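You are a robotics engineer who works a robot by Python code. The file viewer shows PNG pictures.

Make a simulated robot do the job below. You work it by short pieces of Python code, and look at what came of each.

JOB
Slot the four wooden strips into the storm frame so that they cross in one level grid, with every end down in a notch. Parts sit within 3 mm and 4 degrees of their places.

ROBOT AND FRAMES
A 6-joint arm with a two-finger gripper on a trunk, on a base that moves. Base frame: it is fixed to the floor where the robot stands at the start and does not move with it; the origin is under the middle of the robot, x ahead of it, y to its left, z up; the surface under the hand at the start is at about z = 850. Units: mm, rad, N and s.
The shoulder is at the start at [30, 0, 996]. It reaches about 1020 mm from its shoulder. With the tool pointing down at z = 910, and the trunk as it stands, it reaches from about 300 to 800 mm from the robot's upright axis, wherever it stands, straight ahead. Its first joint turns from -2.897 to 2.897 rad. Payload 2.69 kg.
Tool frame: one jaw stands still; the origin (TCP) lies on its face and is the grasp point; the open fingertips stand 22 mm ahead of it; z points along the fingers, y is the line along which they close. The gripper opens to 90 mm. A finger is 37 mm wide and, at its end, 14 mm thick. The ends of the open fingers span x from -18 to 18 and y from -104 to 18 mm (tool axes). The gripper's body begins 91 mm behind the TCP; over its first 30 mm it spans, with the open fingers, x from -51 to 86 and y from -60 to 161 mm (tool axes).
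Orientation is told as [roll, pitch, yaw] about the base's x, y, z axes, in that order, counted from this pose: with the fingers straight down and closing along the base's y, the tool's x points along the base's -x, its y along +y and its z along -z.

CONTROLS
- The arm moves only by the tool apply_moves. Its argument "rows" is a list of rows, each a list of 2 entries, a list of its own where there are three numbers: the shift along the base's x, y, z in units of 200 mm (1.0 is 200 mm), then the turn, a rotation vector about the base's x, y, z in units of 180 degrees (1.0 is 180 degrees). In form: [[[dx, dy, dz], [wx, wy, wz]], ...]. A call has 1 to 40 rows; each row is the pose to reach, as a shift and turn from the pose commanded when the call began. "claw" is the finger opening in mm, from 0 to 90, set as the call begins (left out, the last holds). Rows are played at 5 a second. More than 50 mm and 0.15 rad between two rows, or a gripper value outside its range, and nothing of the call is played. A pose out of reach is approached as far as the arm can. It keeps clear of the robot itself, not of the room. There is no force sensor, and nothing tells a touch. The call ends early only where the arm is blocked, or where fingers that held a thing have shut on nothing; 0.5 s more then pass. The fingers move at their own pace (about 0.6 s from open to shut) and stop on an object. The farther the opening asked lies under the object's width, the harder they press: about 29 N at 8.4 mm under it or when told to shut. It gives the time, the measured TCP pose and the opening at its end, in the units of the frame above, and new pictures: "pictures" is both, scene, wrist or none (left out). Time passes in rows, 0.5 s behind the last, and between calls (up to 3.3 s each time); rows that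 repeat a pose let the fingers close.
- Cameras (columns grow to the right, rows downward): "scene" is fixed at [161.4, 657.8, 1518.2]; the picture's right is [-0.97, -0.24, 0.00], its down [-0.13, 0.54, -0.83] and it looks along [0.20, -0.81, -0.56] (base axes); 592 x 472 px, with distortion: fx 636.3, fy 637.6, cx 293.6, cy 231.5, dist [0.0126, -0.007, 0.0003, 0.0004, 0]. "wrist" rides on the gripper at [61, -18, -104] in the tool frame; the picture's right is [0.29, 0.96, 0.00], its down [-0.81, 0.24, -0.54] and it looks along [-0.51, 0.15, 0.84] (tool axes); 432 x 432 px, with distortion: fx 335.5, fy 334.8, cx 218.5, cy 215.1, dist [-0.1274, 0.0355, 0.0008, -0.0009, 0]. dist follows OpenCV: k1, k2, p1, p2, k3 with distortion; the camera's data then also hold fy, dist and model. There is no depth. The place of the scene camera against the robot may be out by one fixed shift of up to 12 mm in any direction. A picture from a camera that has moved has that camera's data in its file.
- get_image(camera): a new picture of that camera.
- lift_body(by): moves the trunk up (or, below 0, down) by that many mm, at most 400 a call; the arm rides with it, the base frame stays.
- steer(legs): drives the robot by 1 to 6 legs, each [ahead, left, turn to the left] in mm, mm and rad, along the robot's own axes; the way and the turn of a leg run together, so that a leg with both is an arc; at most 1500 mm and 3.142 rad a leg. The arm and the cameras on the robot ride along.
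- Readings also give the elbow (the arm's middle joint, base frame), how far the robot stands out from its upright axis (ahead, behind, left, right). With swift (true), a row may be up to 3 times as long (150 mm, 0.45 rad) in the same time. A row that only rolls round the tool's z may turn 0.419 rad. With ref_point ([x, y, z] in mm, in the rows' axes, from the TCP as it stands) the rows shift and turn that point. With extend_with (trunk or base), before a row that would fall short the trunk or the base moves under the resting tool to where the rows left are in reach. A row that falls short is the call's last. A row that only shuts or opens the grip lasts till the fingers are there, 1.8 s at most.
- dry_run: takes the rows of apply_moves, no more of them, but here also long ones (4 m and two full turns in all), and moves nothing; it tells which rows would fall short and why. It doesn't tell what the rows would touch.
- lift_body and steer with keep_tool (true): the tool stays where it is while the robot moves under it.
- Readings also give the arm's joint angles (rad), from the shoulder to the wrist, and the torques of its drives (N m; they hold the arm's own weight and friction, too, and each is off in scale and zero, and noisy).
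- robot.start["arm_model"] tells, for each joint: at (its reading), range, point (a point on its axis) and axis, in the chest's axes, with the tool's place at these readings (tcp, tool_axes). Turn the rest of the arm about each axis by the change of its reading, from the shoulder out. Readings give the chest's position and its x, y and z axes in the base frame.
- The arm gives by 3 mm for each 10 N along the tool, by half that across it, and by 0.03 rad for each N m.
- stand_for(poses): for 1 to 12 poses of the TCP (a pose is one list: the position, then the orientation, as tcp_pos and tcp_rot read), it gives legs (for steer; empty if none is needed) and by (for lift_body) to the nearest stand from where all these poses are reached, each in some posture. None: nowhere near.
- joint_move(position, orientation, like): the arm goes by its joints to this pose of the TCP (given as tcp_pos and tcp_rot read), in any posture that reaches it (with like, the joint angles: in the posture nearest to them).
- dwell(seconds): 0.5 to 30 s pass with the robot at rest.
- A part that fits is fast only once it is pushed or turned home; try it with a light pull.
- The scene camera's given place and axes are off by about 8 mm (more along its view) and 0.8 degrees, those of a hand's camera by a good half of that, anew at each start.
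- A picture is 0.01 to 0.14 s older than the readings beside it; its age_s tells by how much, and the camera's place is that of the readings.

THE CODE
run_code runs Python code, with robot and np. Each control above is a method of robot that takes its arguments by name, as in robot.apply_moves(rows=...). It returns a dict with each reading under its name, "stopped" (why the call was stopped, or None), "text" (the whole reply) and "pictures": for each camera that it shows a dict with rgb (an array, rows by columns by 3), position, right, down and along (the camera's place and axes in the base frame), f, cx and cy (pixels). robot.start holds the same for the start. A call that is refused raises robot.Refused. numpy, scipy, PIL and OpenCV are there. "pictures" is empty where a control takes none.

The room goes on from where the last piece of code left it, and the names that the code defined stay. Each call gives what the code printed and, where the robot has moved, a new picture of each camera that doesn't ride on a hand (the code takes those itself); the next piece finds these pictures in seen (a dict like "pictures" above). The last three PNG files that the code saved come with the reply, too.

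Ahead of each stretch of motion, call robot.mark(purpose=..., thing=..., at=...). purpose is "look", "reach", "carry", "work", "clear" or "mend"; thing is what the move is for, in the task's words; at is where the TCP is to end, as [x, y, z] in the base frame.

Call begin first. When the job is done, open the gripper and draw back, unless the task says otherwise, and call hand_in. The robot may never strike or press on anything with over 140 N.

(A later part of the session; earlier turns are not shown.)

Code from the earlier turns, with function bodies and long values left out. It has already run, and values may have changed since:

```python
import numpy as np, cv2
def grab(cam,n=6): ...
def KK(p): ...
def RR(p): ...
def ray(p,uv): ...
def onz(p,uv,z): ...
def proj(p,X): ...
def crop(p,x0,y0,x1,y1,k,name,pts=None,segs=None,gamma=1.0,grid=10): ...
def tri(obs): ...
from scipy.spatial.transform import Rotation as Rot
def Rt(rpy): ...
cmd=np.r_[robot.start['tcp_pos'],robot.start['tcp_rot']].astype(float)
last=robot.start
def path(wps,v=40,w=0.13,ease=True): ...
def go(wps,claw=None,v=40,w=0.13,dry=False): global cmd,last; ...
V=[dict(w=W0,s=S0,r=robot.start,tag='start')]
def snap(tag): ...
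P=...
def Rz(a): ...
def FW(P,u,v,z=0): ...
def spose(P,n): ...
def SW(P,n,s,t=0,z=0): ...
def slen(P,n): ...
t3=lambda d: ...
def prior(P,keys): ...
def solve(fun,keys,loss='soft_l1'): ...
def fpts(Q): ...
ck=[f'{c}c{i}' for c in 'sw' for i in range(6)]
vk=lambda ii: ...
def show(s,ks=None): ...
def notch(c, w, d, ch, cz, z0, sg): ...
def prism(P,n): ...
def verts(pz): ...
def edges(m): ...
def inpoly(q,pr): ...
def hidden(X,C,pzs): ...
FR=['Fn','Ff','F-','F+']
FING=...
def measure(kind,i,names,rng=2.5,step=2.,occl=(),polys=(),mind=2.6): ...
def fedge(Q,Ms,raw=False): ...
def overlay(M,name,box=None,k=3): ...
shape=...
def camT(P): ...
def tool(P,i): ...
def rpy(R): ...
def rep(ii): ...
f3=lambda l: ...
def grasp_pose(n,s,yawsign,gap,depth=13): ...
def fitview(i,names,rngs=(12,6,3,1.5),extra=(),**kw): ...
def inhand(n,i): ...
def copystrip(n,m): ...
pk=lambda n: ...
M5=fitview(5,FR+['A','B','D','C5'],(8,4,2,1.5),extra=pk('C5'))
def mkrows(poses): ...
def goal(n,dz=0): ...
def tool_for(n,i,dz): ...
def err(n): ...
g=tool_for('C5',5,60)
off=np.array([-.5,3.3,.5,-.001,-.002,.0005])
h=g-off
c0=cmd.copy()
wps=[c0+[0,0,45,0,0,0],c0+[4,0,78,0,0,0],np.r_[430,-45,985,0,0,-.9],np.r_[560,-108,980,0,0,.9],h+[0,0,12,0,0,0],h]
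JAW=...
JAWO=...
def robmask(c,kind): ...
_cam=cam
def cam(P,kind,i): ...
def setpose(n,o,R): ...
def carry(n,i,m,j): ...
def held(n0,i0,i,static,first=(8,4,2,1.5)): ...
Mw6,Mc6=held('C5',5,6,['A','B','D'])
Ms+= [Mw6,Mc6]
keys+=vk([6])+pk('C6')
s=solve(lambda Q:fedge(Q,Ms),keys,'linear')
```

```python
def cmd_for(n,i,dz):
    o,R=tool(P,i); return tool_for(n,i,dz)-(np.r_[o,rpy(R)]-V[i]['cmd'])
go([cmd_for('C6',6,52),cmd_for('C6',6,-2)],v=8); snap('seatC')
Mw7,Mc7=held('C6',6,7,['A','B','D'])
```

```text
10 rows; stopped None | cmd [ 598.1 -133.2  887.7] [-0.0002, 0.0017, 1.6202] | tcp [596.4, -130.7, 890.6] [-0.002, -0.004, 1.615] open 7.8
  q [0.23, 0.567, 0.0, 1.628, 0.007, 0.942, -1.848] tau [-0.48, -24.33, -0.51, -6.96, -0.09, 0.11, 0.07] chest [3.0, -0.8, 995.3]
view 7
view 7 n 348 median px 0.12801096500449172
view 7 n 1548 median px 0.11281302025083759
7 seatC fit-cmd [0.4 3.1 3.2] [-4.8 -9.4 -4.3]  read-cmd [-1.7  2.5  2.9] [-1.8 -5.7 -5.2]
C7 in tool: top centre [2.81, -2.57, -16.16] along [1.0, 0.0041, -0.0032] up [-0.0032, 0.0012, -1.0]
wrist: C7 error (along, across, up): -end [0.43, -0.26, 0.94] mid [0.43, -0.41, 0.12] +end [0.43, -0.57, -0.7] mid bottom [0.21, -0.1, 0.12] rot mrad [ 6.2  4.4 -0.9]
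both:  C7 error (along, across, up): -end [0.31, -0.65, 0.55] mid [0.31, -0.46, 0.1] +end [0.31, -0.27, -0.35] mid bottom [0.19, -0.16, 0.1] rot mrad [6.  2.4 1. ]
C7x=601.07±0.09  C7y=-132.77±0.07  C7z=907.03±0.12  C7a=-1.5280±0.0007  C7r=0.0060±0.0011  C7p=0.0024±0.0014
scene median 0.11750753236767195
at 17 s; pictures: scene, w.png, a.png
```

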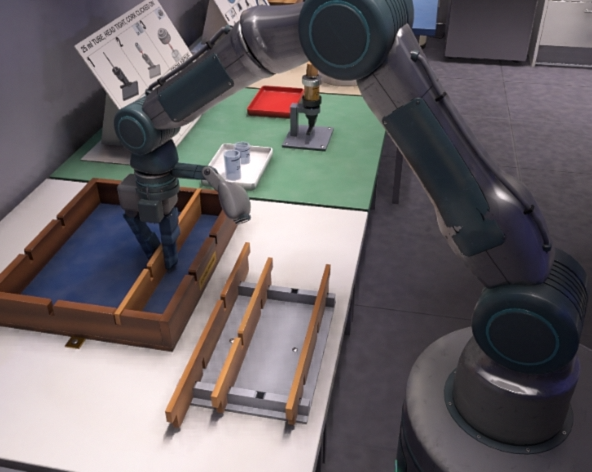

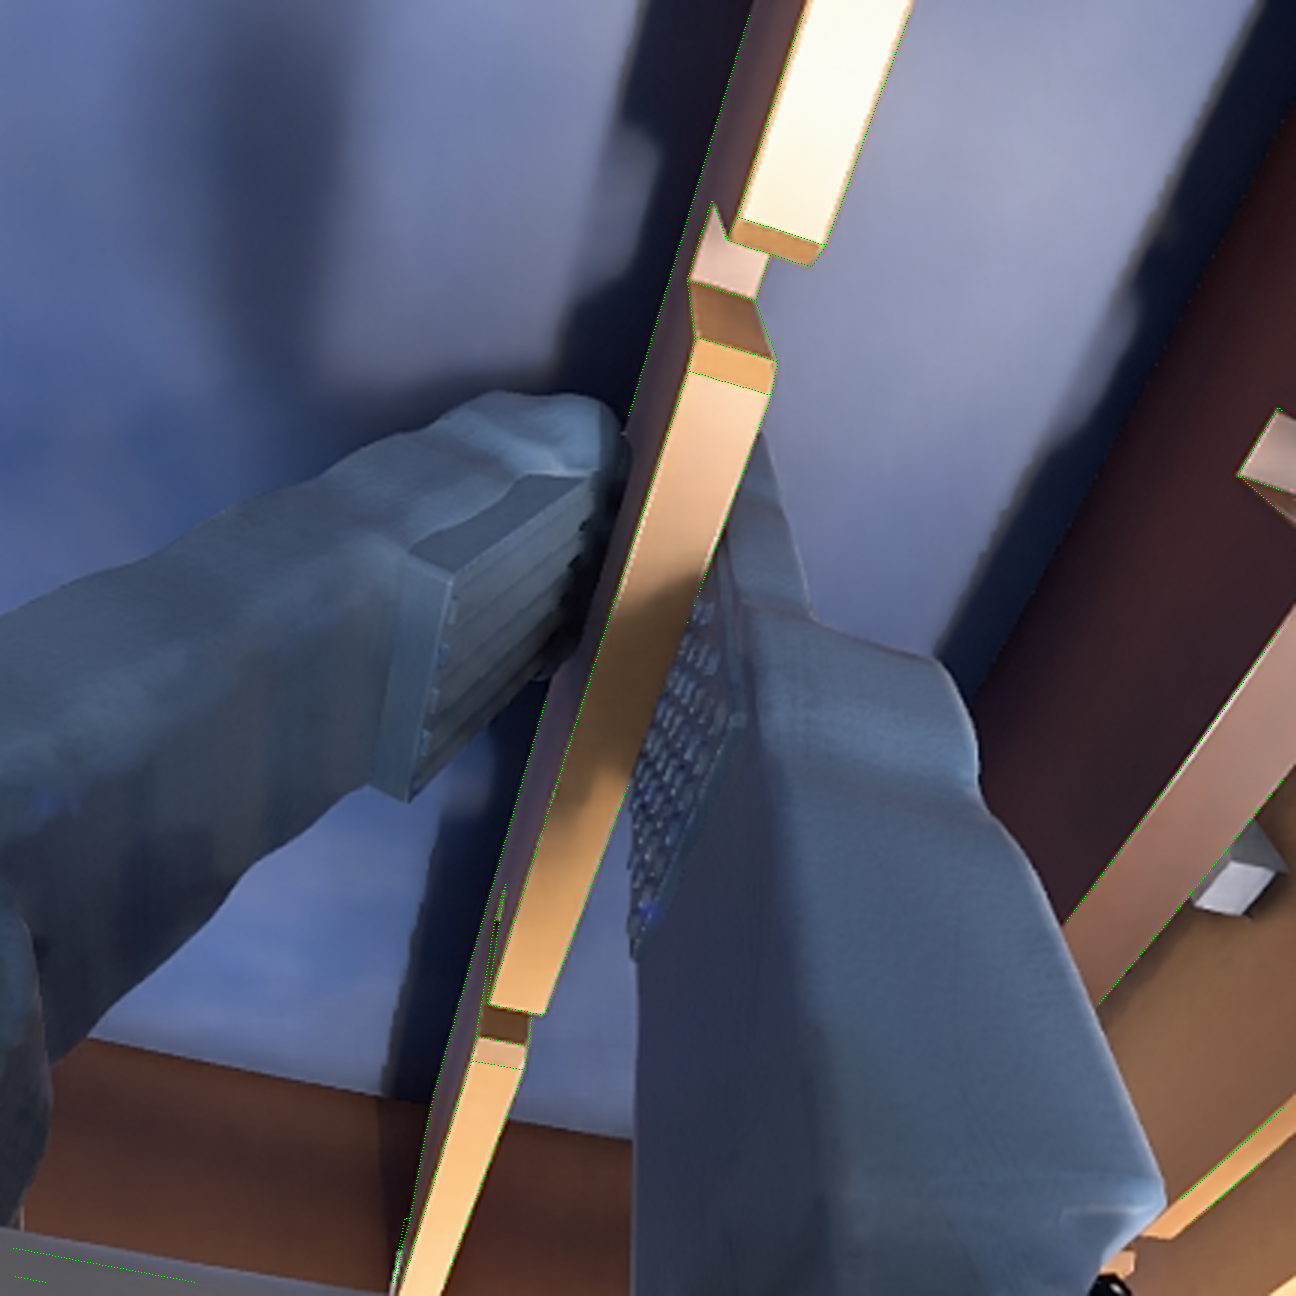

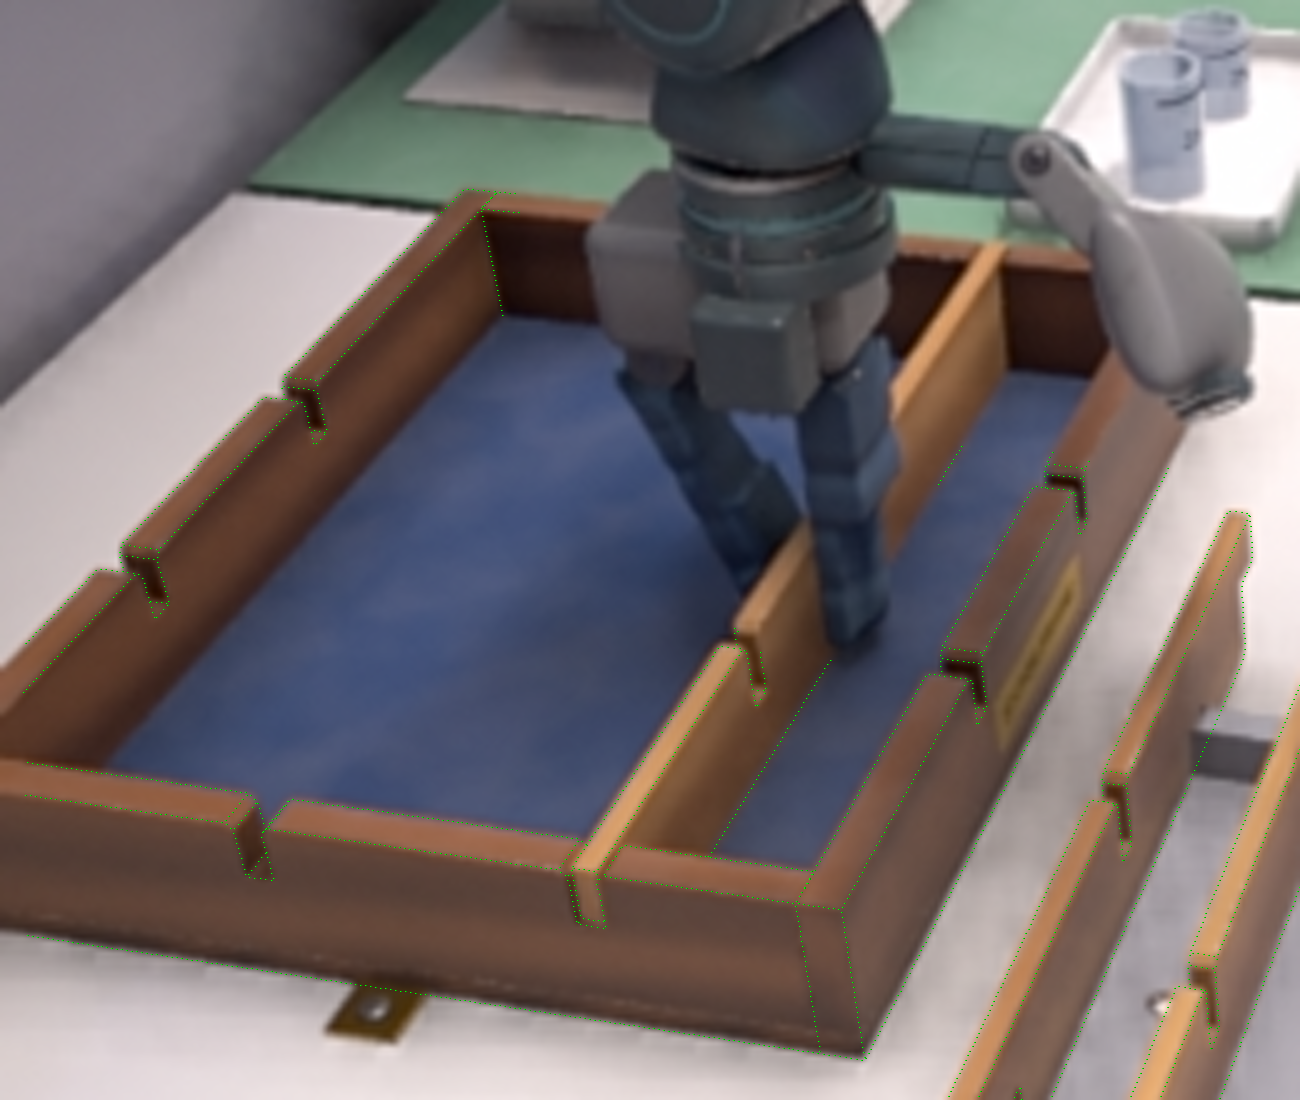

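```python
robot.mark(purpose='work',thing='long wooden strip with two top slots',at=[597,-131,890])
cseat=cmd.copy()
go([cseat+[0,0,-4,0,0,0]],v=4); snap('pressC'); held('C7',7,8,['A','B','D'],first=(3,1.5))
go([cseat+[0,0,5,0,0,0]],v=8); snap('pullC'); _=held('C8',8,9,['A','B','D'],first=(6,3,1.5))
```

```text
3 rows; stopped None | cmd [ 598.1 -133.2  883.7] [-0.0002, 0.0017, 1.6202] | tcp [596.4, -130.7, 890.6] [-0.002, -0.004, 1.615] open 7.8
  q [0.23, 0.569, 0.0, 1.625, 0.005, 0.942, -1.848] tau [1.47, -19.26, -0.37, -6.14, -0.28, -0.39, -0.03] chest [1.8, 0.1, 995.6]
view 8
view 8 n 335 median px 0.12174457590920437
view 8 n 1535 median px 0.11049469537992461
8 pressC fit-cmd [0.4 1.9 7.2] [-5.2 -7.  -2.8]  read-cmd [-1.7  2.5  6.9] [-1.8 -5.7 -5.2]
C8 in tool: top centre [2.83, -2.55, -16.17] along [1.0, 0.0038, -0.0024] up [-0.0024, 0.0008, -1.0]
wrist: C8 error (along, across, up): -end [1.68, -0.63, 0.58] mid [1.68, -0.45, 0.06] +end [1.68, -0.26, -0.47] mid bottom [1.54, -0.14, 0.06] rot mrad [6.1 2.9 1. ]
both:  C8 error (along, across, up): -end [1.55, -0.66, 0.42] mid [1.55, -0.35, 0.13] +end [1.55, -0.04, -0.17] mid bottom [1.47, -0.06, 0.13] rot mrad [5.9 1.6 1.7]
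C8x=601.23±0.09  C8y=-134.00±0.10  C8z=907.05±0.12  C8a=-1.5274±0.0007  C8r=0.0059±0.0011  C8p=0.0016±0.0014
scene median 0.1005066532476962
3 rows; stopped None | cmd [ 598.1 -133.2  892.7] [-0.0002, 0.0017, 1.6202] | tcp [597.4, -131.3, 893.2] [-0.001, -0.005, 1.617] open 7.8
  q [0.23, 0.564, 0.0, 1.625, 0.007, 0.951, -1.85] tau [1.33, -27.47, -0.4, -9.65, -0.71, 0.03, 0.09] chest [2.8, -0.5, 995.5]
view 9
view 9 n 473 median px 0.143078972391458
view 9 n 1670 median px 0.11124448719102606
9 pullC fit-cmd [0.8 2.9 1.4] [ -5.  -11.6  -5.5]  read-cmd [-0.7  1.9  0.5] [-0.8 -6.7 -3.2]
C9 in tool: top centre [2.83, -2.54, -16.19] along [1.0, 0.0041, -0.002] up [-0.002, 0.001, -1.0]
wrist: C9 error (along, across, up): -end [0.72, 0.35, 4.72] mid [0.71, -0.01, 3.27] +end [0.71, -0.38, 1.83] mid bottom [0.32, 0.29, 3.28] rot mrad [ 6.1  7.9 -2. ]
both:  C9 error (along, across, up): -end [0.36, -0.92, 4.26] mid [0.36, -0.59, 2.8] +end [0.35, -0.26, 1.34] mid bottom [-0.04, -0.25, 2.8] rot mrad [6.8 7.9 1.8]
C9x=600.94±0.08  C9y=-132.82±0.07  C9z=909.73±0.12  C9a=-1.5273±0.0007  C9r=0.0068±0.0008  C9p=0.0079±0.0012
scene median 0.15333941309328472
at 18 s; pictures: scene, w.png, a.png
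```

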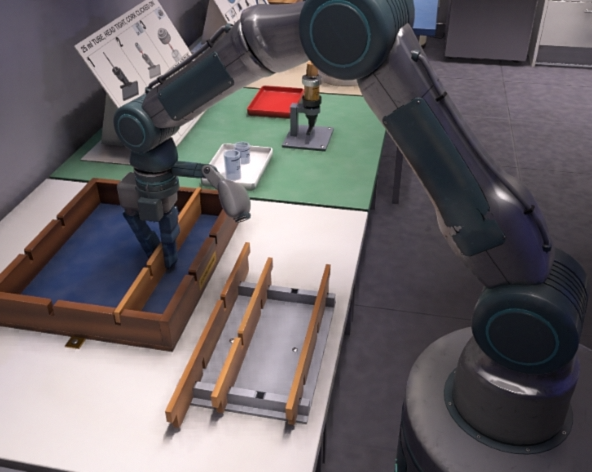

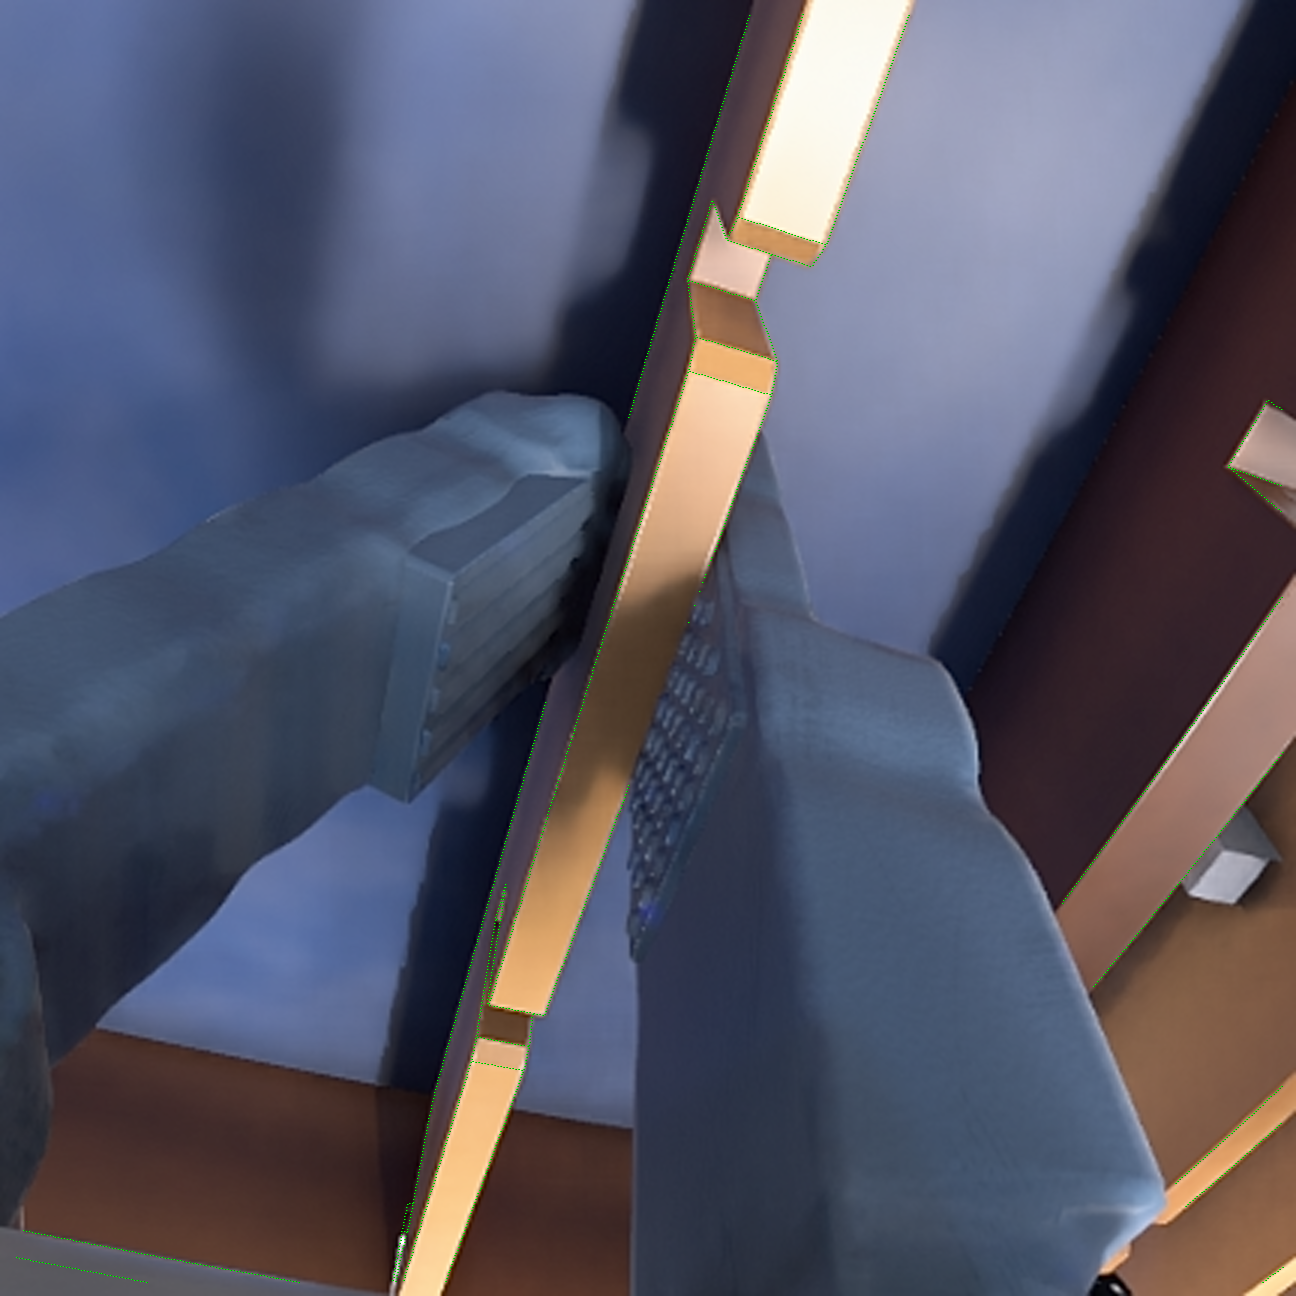

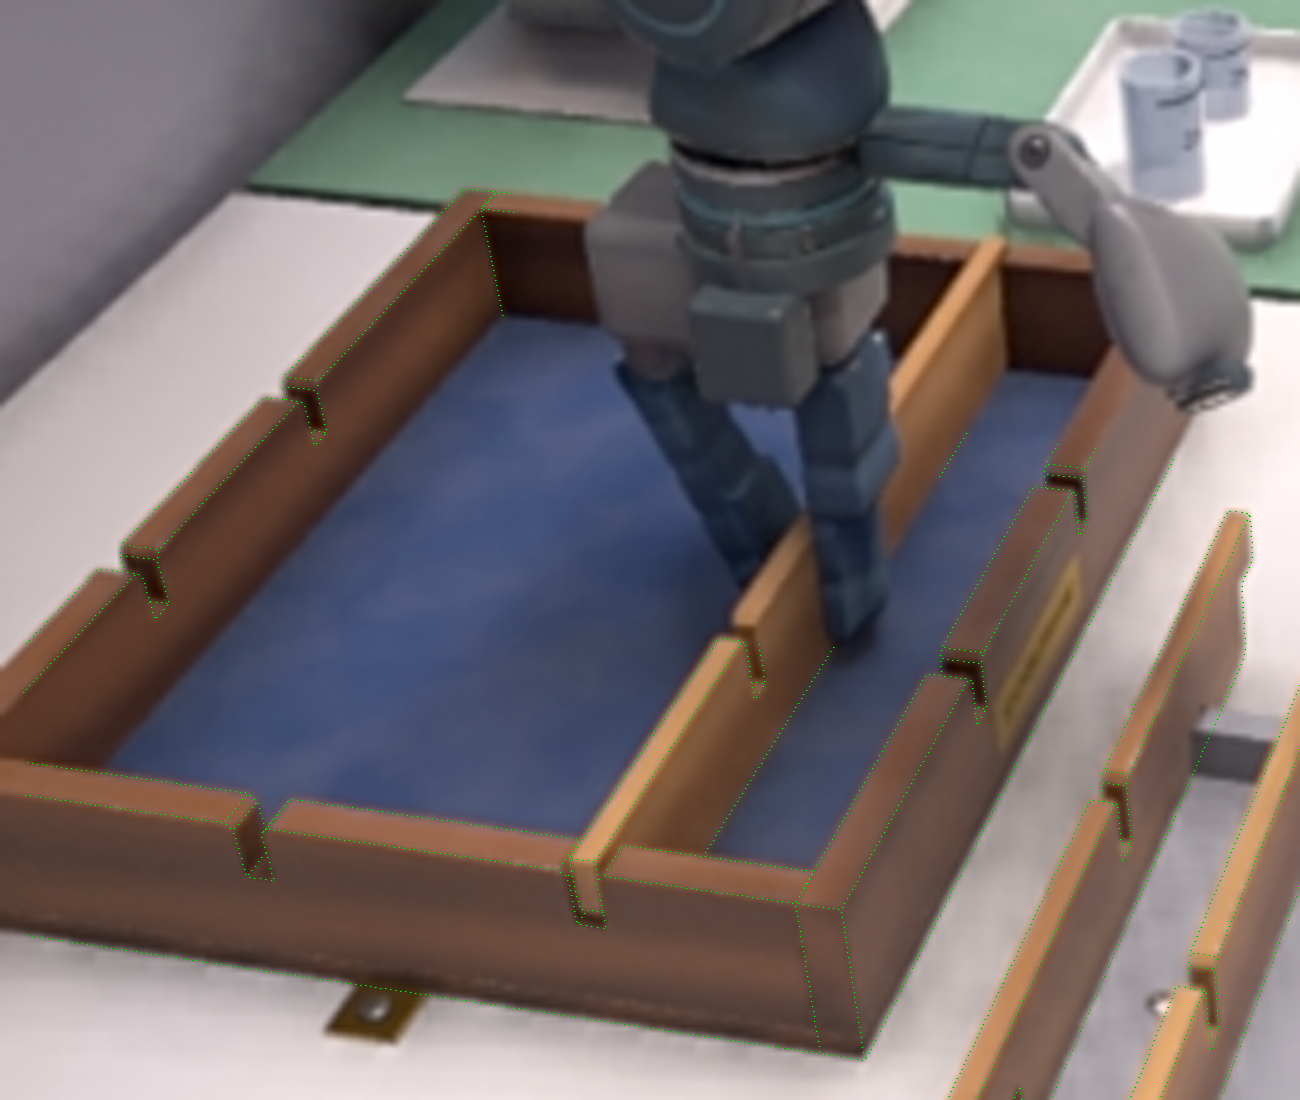

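```python
go([cseat+[0,.5,0,0,0,0]],v=5)
def release(claw=19):
    global last
    last=robot.apply_moves(rows=[[[0,0,0],[0,0,0]]],claw=claw); print('opening',last['opening'],last['stopped'])
robot.mark(purpose='clear',thing='long wooden strip with two top slots',at=[594,-130,950])
release()
g=grasp_pose('B',-3,+1,1.3,depth=14.5); off=np.array([-.5,3.7,.3,-.001,-.002,-.002]); h=g-off; c0=cmd.copy()
robot.mark(purpose='reach',thing='short wooden strip with one top and one bottom slot',at=g[:3].tolist())
go([c0+[-2.5,0,10,0,0,0],c0+[-4,0,50,0,0,0],np.r_[565,-110,960,0,0,1.618],np.r_[435,-20,960,0,0,1.616],h+[-.5,0,48,0,0,0],h],v=30); snap('atB')
o,R=goal('C'); setpose('Cf',o,R)
M10=fitview(10,['A','B','D'],(10,6,3,1.5),occl=FR); rep([10]); inhand('B',10); overlay(M10,'w.png')
```

```text
3 rows; stopped None | cmd [ 598.1 -132.7  887.7] [-0.0002, 0.0017, 1.6202] | tcp [597.6, -130.9, 889.5] [-0.002, -0.004, 1.615] open 7.8
  q [0.229, 0.565, 0.0, 1.628, 0.005, 0.941, -1.847] tau [-0.35, -23.79, -0.41, -7.37, -0.64, -0.07, 0.31] chest [2.6, -0.7, 995.6]
opening 18.8 None
14 rows; stopped None | cmd [406.2   2.8 888.2] [0.001, 0.002, 1.6145] | tcp [404.5, 6.3, 890.0] [0.001, 0.001, 1.613] open 18.8
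  q [-0.017, 0.157, 0.0, 2.288, -0.002, 0.695, -1.595] tau [0.18, -15.21, -0.45, -6.73, 0.07, -0.03, 0.13] chest [2.7, 0.2, 994.3]
view 10
view 10 n 2157 median px 0.26832758419177155
10 atB fit-cmd [1.3 4.6 1.3] [ 2.5 -3.6  1.1]  read-cmd [-1.7  3.5  1.8] [ 0.  -1.  -1.5]
B in tool: top centre [-2.2, -3.38, -13.5] along [-1.0, -0.0031, 0.0016] up [-0.0016, 0.0055, -1.0]
at 24 s; pictures: scene, w.png
```

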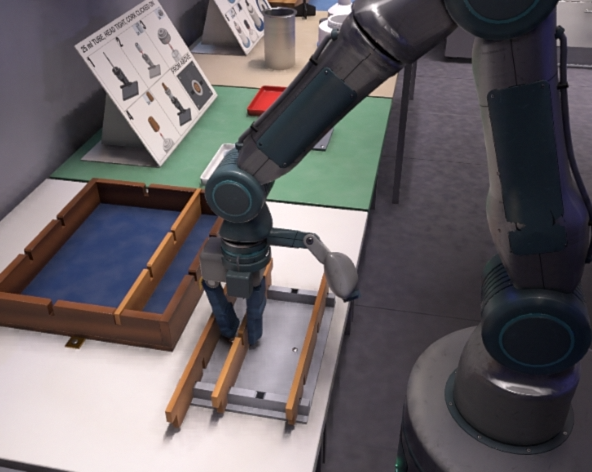

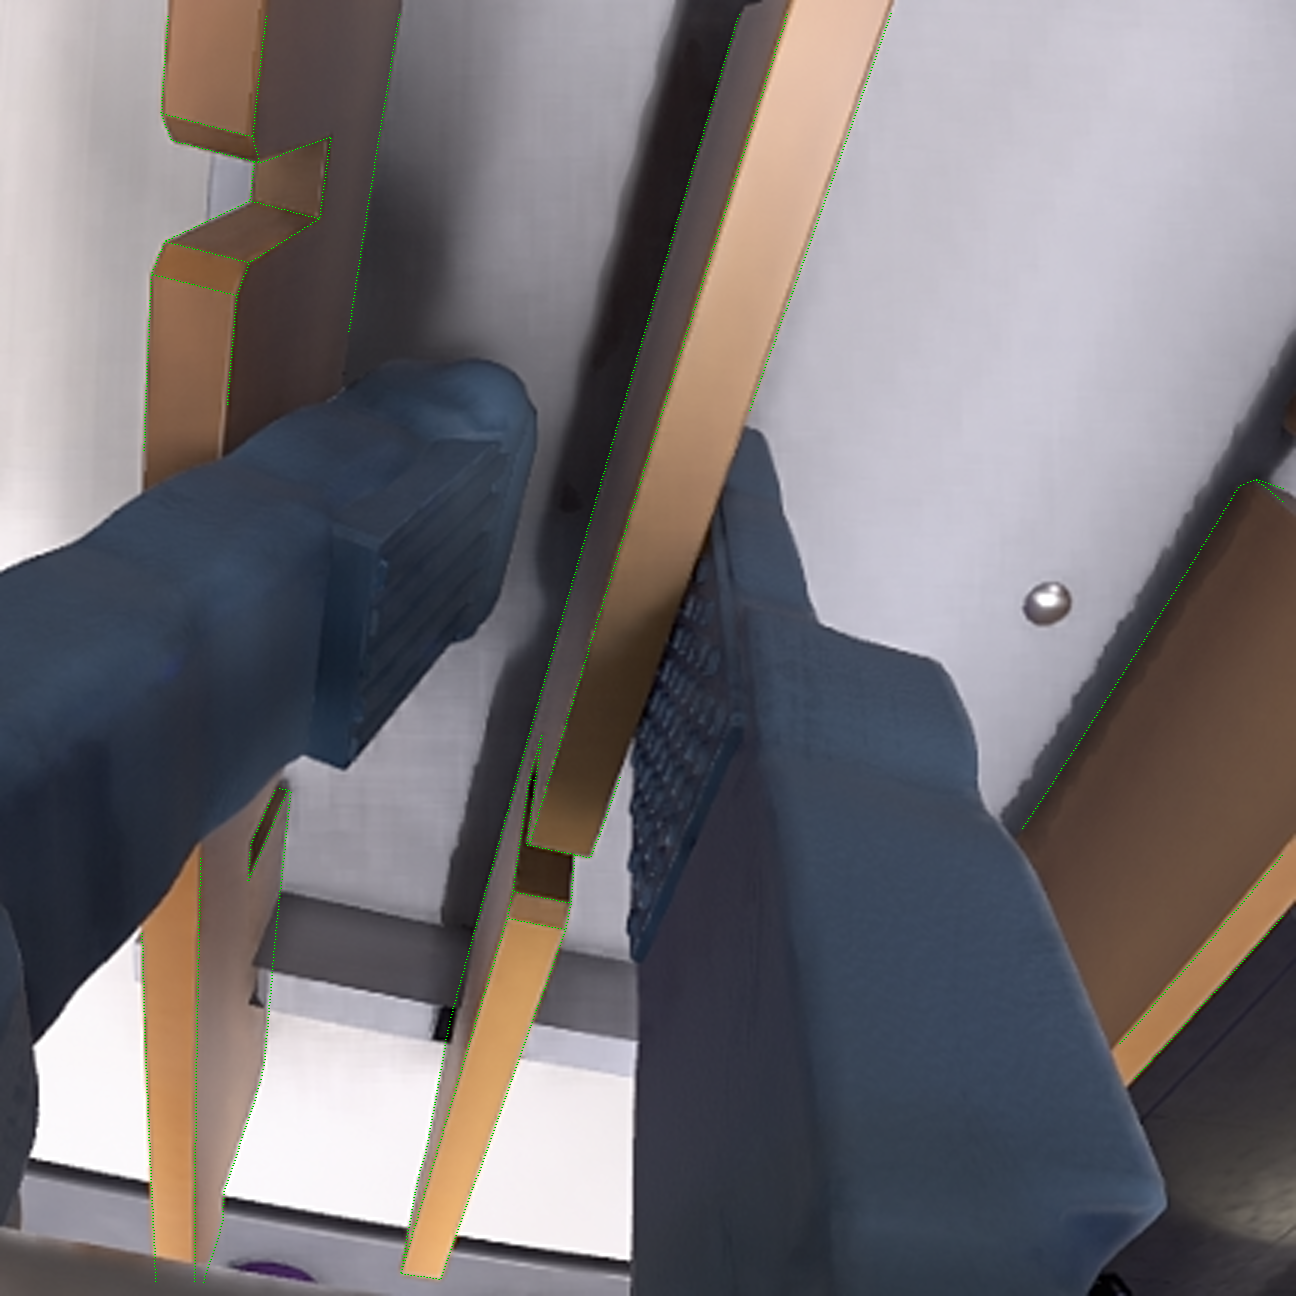

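```python
def scenefit(i,n,occl,ks='xyzap',rngs=(2,1.5,1.2)):
    for rng in rngs:
        M=measure('s',i,[n],rng,occl=occl); s=solve(lambda Q:fedge(Q,[M]),[n+c for c in ks],'linear')
    return M,s
for n in 'ABD':
    for i in (9,10):
        copystrip(n,n+'t'); M,s=scenefit(i,n+'t',[m for m in 'ABD' if m!=n],'xya'); print(n,i,[round(P[n+'t'+c]-P[n+c],4) for c in 'xya'])
M,s=scenefit(10,'Cf',FR); err('Cf'); show(s)
overlay(M,'a.png',(0,165,345,440),4)
```

```text
A 9 [-0.0338, 0.0059, -0.0004]
A 10 [0.1396, -0.0451, 0.0007]
B 9 [0.03, 0.1366, 0.0001]
B 10 [-0.1739, 0.0764, 0.0004]
D 9 [-0.0013, -0.0969, 0.0001]
D 10 [-0.0354, -0.0757, -0.0003]
Cf error (along, across, up): -end [-0.31, -3.46, 5.06] mid [-0.48, 0.97, -1.4] +end [-0.65, 5.4, -7.86] mid bottom [-2.24, 0.93, -1.37] rot mrad [-0.4 35.1 24.1]
Cfx=602.46±2.46  Cfy=-131.91±4.65  Cfz=905.53±3.59  Cfa=-1.50±0.03  Cfp=0.04±0.04
at 24 s; pictures: a.png
```

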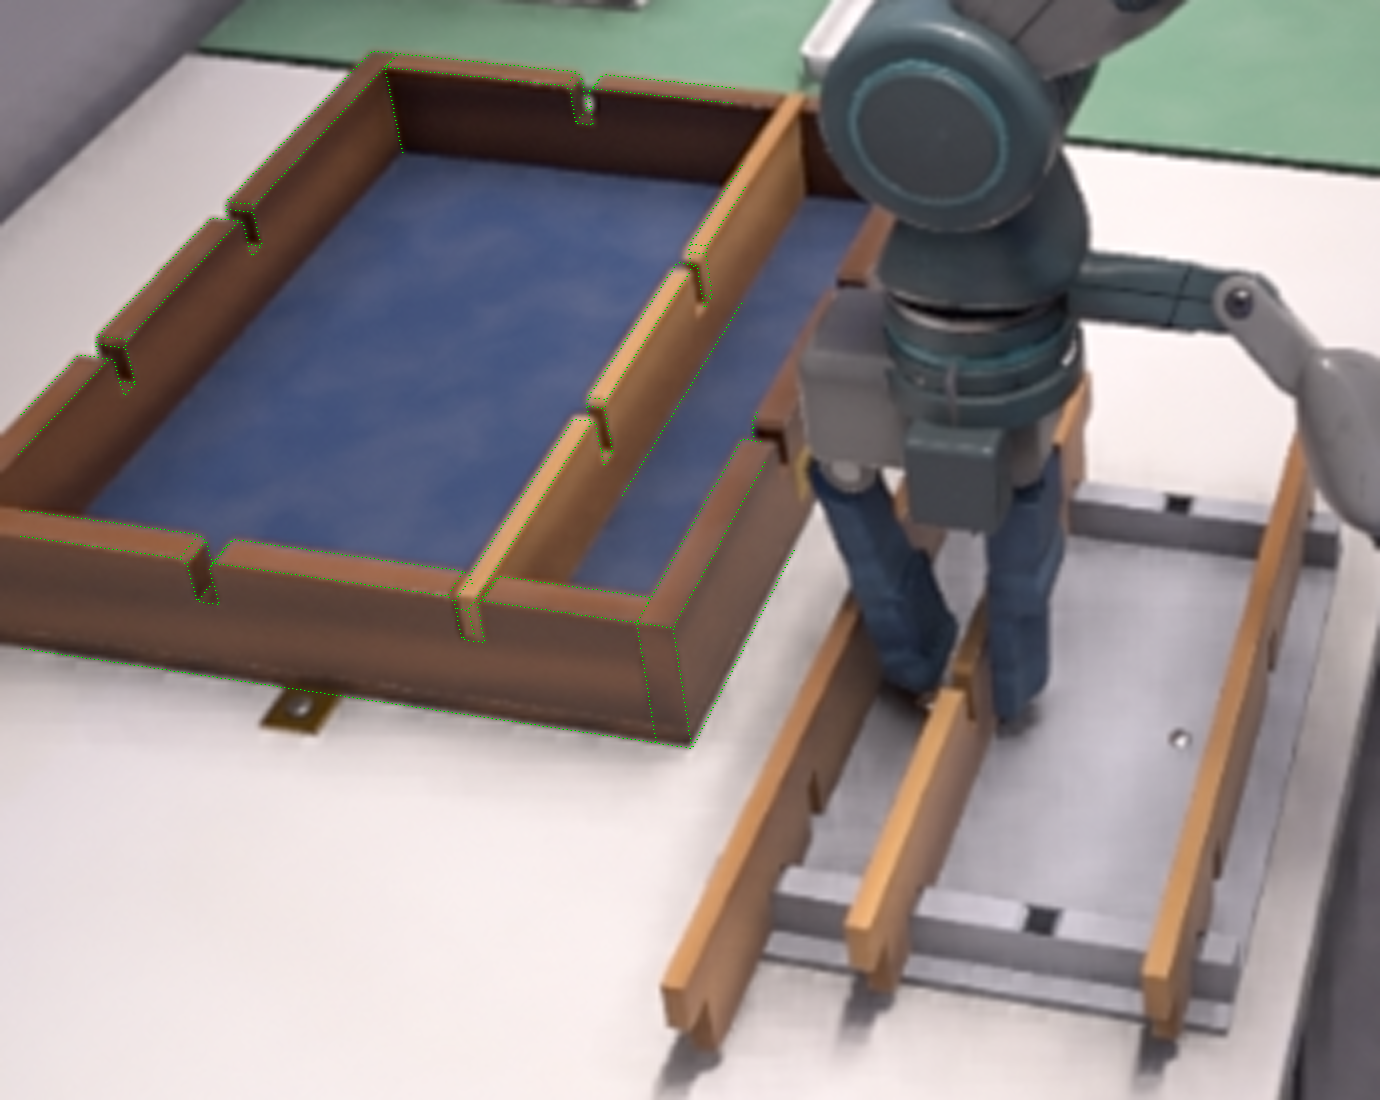

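```python
setpose('Cf',*goal('C')); M,s=scenefit(10,'Cf',FR,'xya'); err('Cf'); show(s)
go([cmd+[.3,0,-1,0,0,0]],claw=0,v=2); snap('gripB')
copystrip('B','B11'); fitview(11,['A','D'],(6,3,1.5),occl=['B11']+FR); M=fitview(11,['A','D','B11'],(8,4,2,1.5),extra=pk('B11'),occl=FR); inhand('B11',11); rep([11])
assert 5<last['opening']<10
g=tool_for('B11',11,60); print(g[:3],g[3:].tolist()); assert abs(g[3:5]).max()<.03
off=np.array([.7,3.4,1.2,0,0,.001]); h=g-off; c0=cmd.copy()
robot.mark(purpose='carry',thing='short wooden strip with one top and one bottom slot',at=tool_for('B11',11,0)[:3].tolist())
go([c0+[0,0,45,0,0,0],c0+[4,0,76,0,0,0],np.r_[470,-12,980,0,0,1.25],np.r_[620,-52,976,0,0,.35],h+[0,0,10,0,0,0],h],v=30,w=.14); snap('hoverB')
_=held('B11',11,12,['Cf'])
```

```text
Cf error (along, across, up): -end [0.54, -0.14, 0.0] mid [0.54, 0.07, 0.0] +end [0.54, 0.27, 0.0] mid bottom [0.54, 0.07, 0.0] rot mrad [0.  0.  1.1]
Cfx=601.60±0.09  Cfy=-132.97±0.38  Cfa=-1.5279±0.0009
2 rows; stopped None | cmd [406.5   2.8 887.2] [0.001, 0.002, 1.6145] | tcp [405.5, 5.8, 889.7] [0.001, 0.001, 1.613] open 8.4
  q [-0.016, 0.161, 0.0, 2.286, 0.0, 0.693, -1.597] tau [0.3, -15.45, -0.57, -6.88, 0.04, -0.03, 0.05] chest [2.7, 0.2, 994.3]
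view 11
view 11 n 1049 median px 0.16723820763190775
view 11 n 2173 median px 0.15210423135755413
B11 in tool: top centre [-3.23, -2.33, -13.02] along [-1.0, -0.0033, -0.0019] up [0.0019, 0.0057, -1.0]
11 gripB fit-cmd [1.6 4.1 2.4] [-2.1 -1.   1. ]  read-cmd [-1.   3.   2.5] [ 0.  -1.  -1.5]
[665.6 -58.3 953.9] [0.00565464701758649, 0.0019068590994946177, 0.045111646563872176]
16 rows; stopped None | cmd [664.9 -61.7 952.7] [0.0057, 0.0019, 0.0441] | tcp [664.7, -59.3, 954.1] [0.002, 0.0, 0.041] open 8.4
  q [0.094, 0.63, 0.0, 1.328, 0.002, 1.178, -0.134] tau [0.57, -29.03, -0.42, -9.97, -0.05, -0.03, 0.12] chest [3.2, 0.2, 996.0]
view 12
view 12 n 907 median px 0.11227209822233306
view 12 n 1987 median px 0.12205850417393713
12 hoverB fit-cmd [0.4 1.8 3.2] [-0.6  3.9 -2. ]  read-cmd [-0.2  2.4  1.4] [-3.7 -1.9 -3.1]
B12 in tool: top centre [-3.42, -2.35, -12.81] along [-1.0, -0.0029, -0.003] up [0.003, 0.0026, -1.0]
wrist: B12 error (along, across, up): -end [-0.14, -1.18, 62.16] mid [-0.14, -1.57, 61.72] +end [-0.14, -1.96, 61.29] mid bottom [-0.28, -1.44, 61.72] rot mrad [ 2.5  2.9 -2.6]
both:  B12 error (along, across, up): -end [-0.6, -1.24, 62.72] mid [-0.6, -1.64, 62.12] +end [-0.61, -2.03, 61.53] mid bottom [-0.8, -1.47, 62.12] rot mrad [ 3.4  3.9 -2.6]
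B12x=668.47±0.15  B12y=-62.24±0.08  B12z=969.05±0.09  B12a=0.0391±0.0004  B12r=0.0034±0.0010  B12p=0.0039±0.0006
scene median 0.17518692812500694
at 28 s; pictures: scene, w.png, a.png
```

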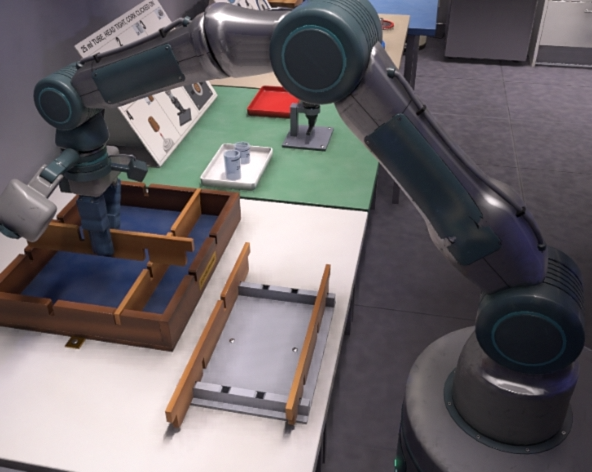

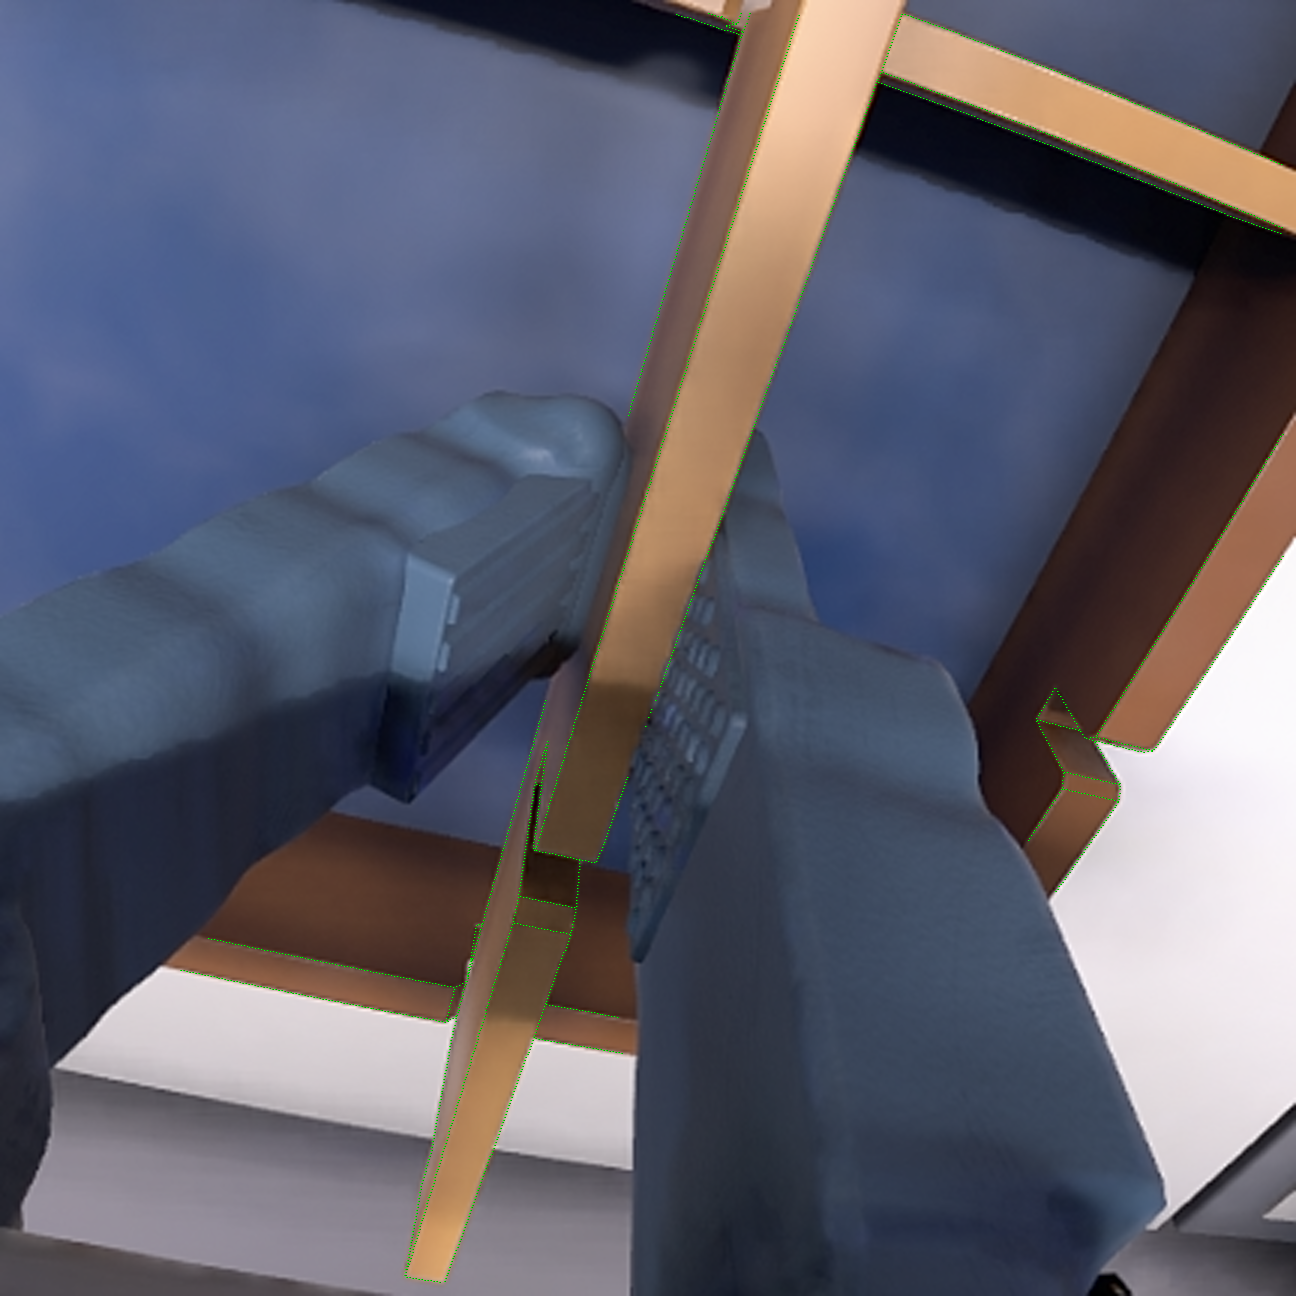

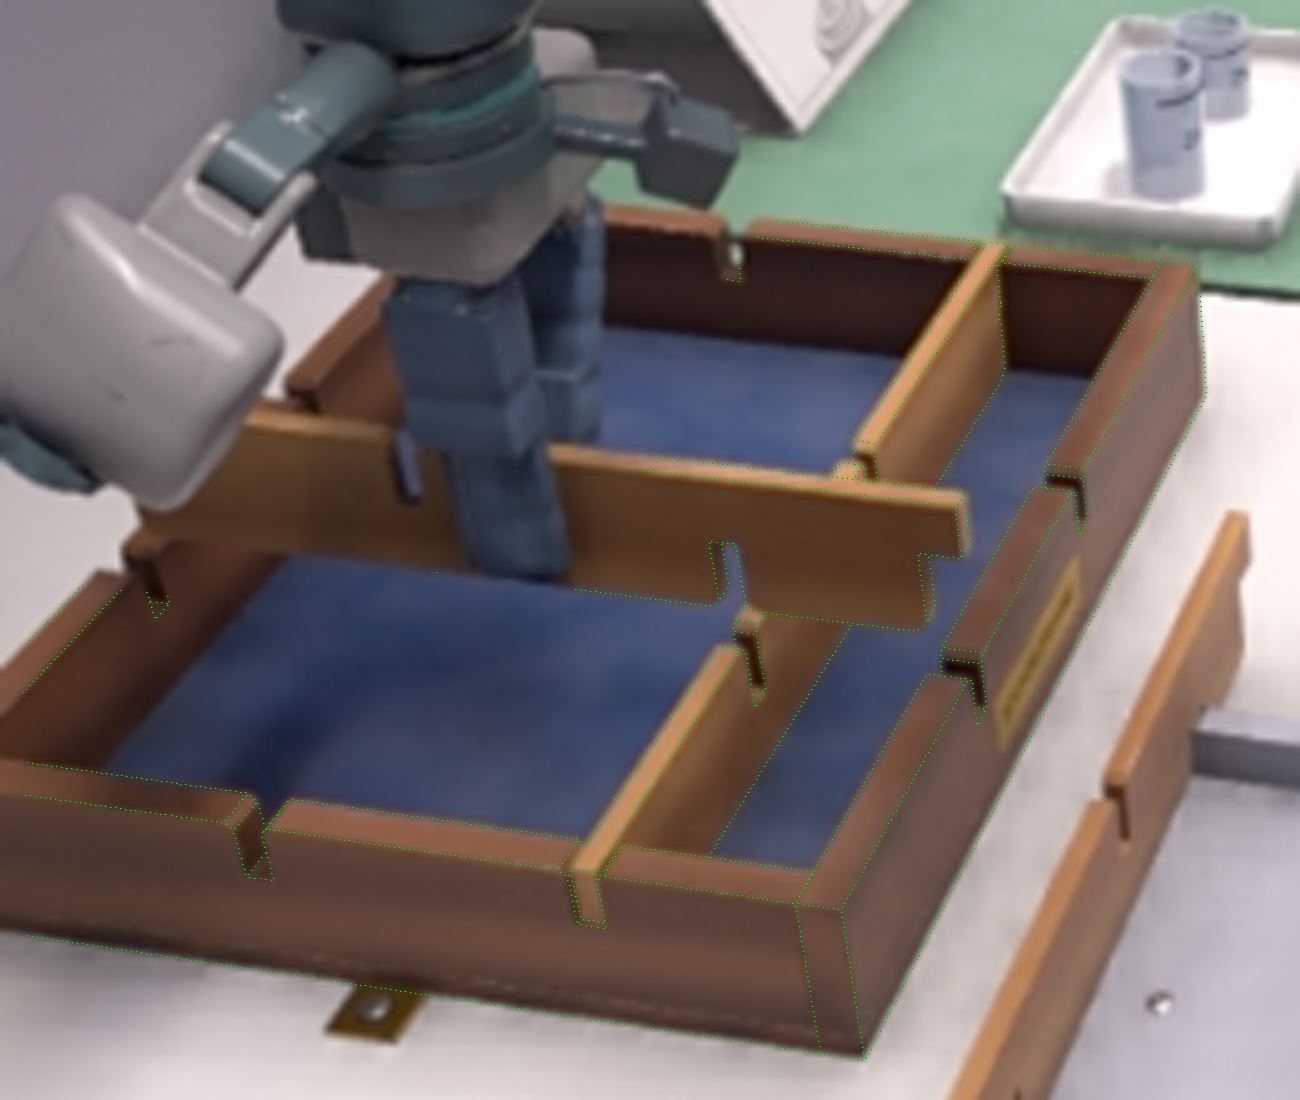

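```python
def goal(n,dz=0):
    b=n[0]; am=(P['a1']+P['a2'])/2; bm=(P['b1']+P['b2'])/2; sm=(P[b+'s1']+P[b+'s2'])/2
    u,v,a={'C':(P['a1'],bm+sm,-np.pi/2),'A':(P['a2'],bm-sm,np.pi/2),'B':(am-sm,P['b2'],0),'D':(am+sm,P['b1'],np.pi)}[b]
    return FW(P,u,v,dz),Rz(P['fa']+a)
go([cmd_for('B12',12,53),cmd_for('B12',12,-3)],v=7); snap('seatB')
_=held('B12',12,13,['Cf'])
```

```text
11 rows; stopped None | cmd [666.3 -60.1 887.6] [0.0023, -0.002, 0.0467] | tcp [665.1, -58.6, 892.0] [-0.001, -0.021, 0.043] open 8.4
  q [0.093, 0.682, 0.0, 1.414, 0.003, 1.021, -0.136] tau [-0.25, -25.11, -0.51, -7.12, -0.03, 0.44, 0.14] chest [2.7, 0.1, 996.1]
view 13
view 13 n 790 median px 0.11355132064016948
view 13 n 1782 median px 0.11046191151139731
13 seatB fit-cmd [0.1 1.6 5.2] [ -1.4 -18.   -1.8]  read-cmd [-1.2  1.5  4.4] [ -3.3 -19.   -3.7]
B13 in tool: top centre [-3.77, -2.6, -14.32] along [-0.9996, -0.0027, 0.0266] up [-0.0266, 0.0004, -0.9996]
wrist: B13 error (along, across, up): -end [0.16, -0.45, 1.2] mid [0.16, -0.37, 0.21] +end [0.16, -0.28, -0.78] mid bottom [-0.17, -0.34, 0.21] rot mrad [0.5 6.6 0.6]
both:  B13 error (along, across, up): -end [0.02, -0.46, 1.31] mid [0.01, -0.38, 0.31] +end [0.01, -0.31, -0.68] mid bottom [-0.32, -0.34, 0.31] rot mrad [0.8 6.6 0.5]
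B13x=669.78±0.12  B13y=-60.93±0.03  B13z=907.24±0.08  B13a=0.0423±0.0003  B13r=0.0008±0.0009  B13p=0.0066±0.0005
scene median 0.16601957418143498
at 31 s; pictures: scene, w.png, a.png
```

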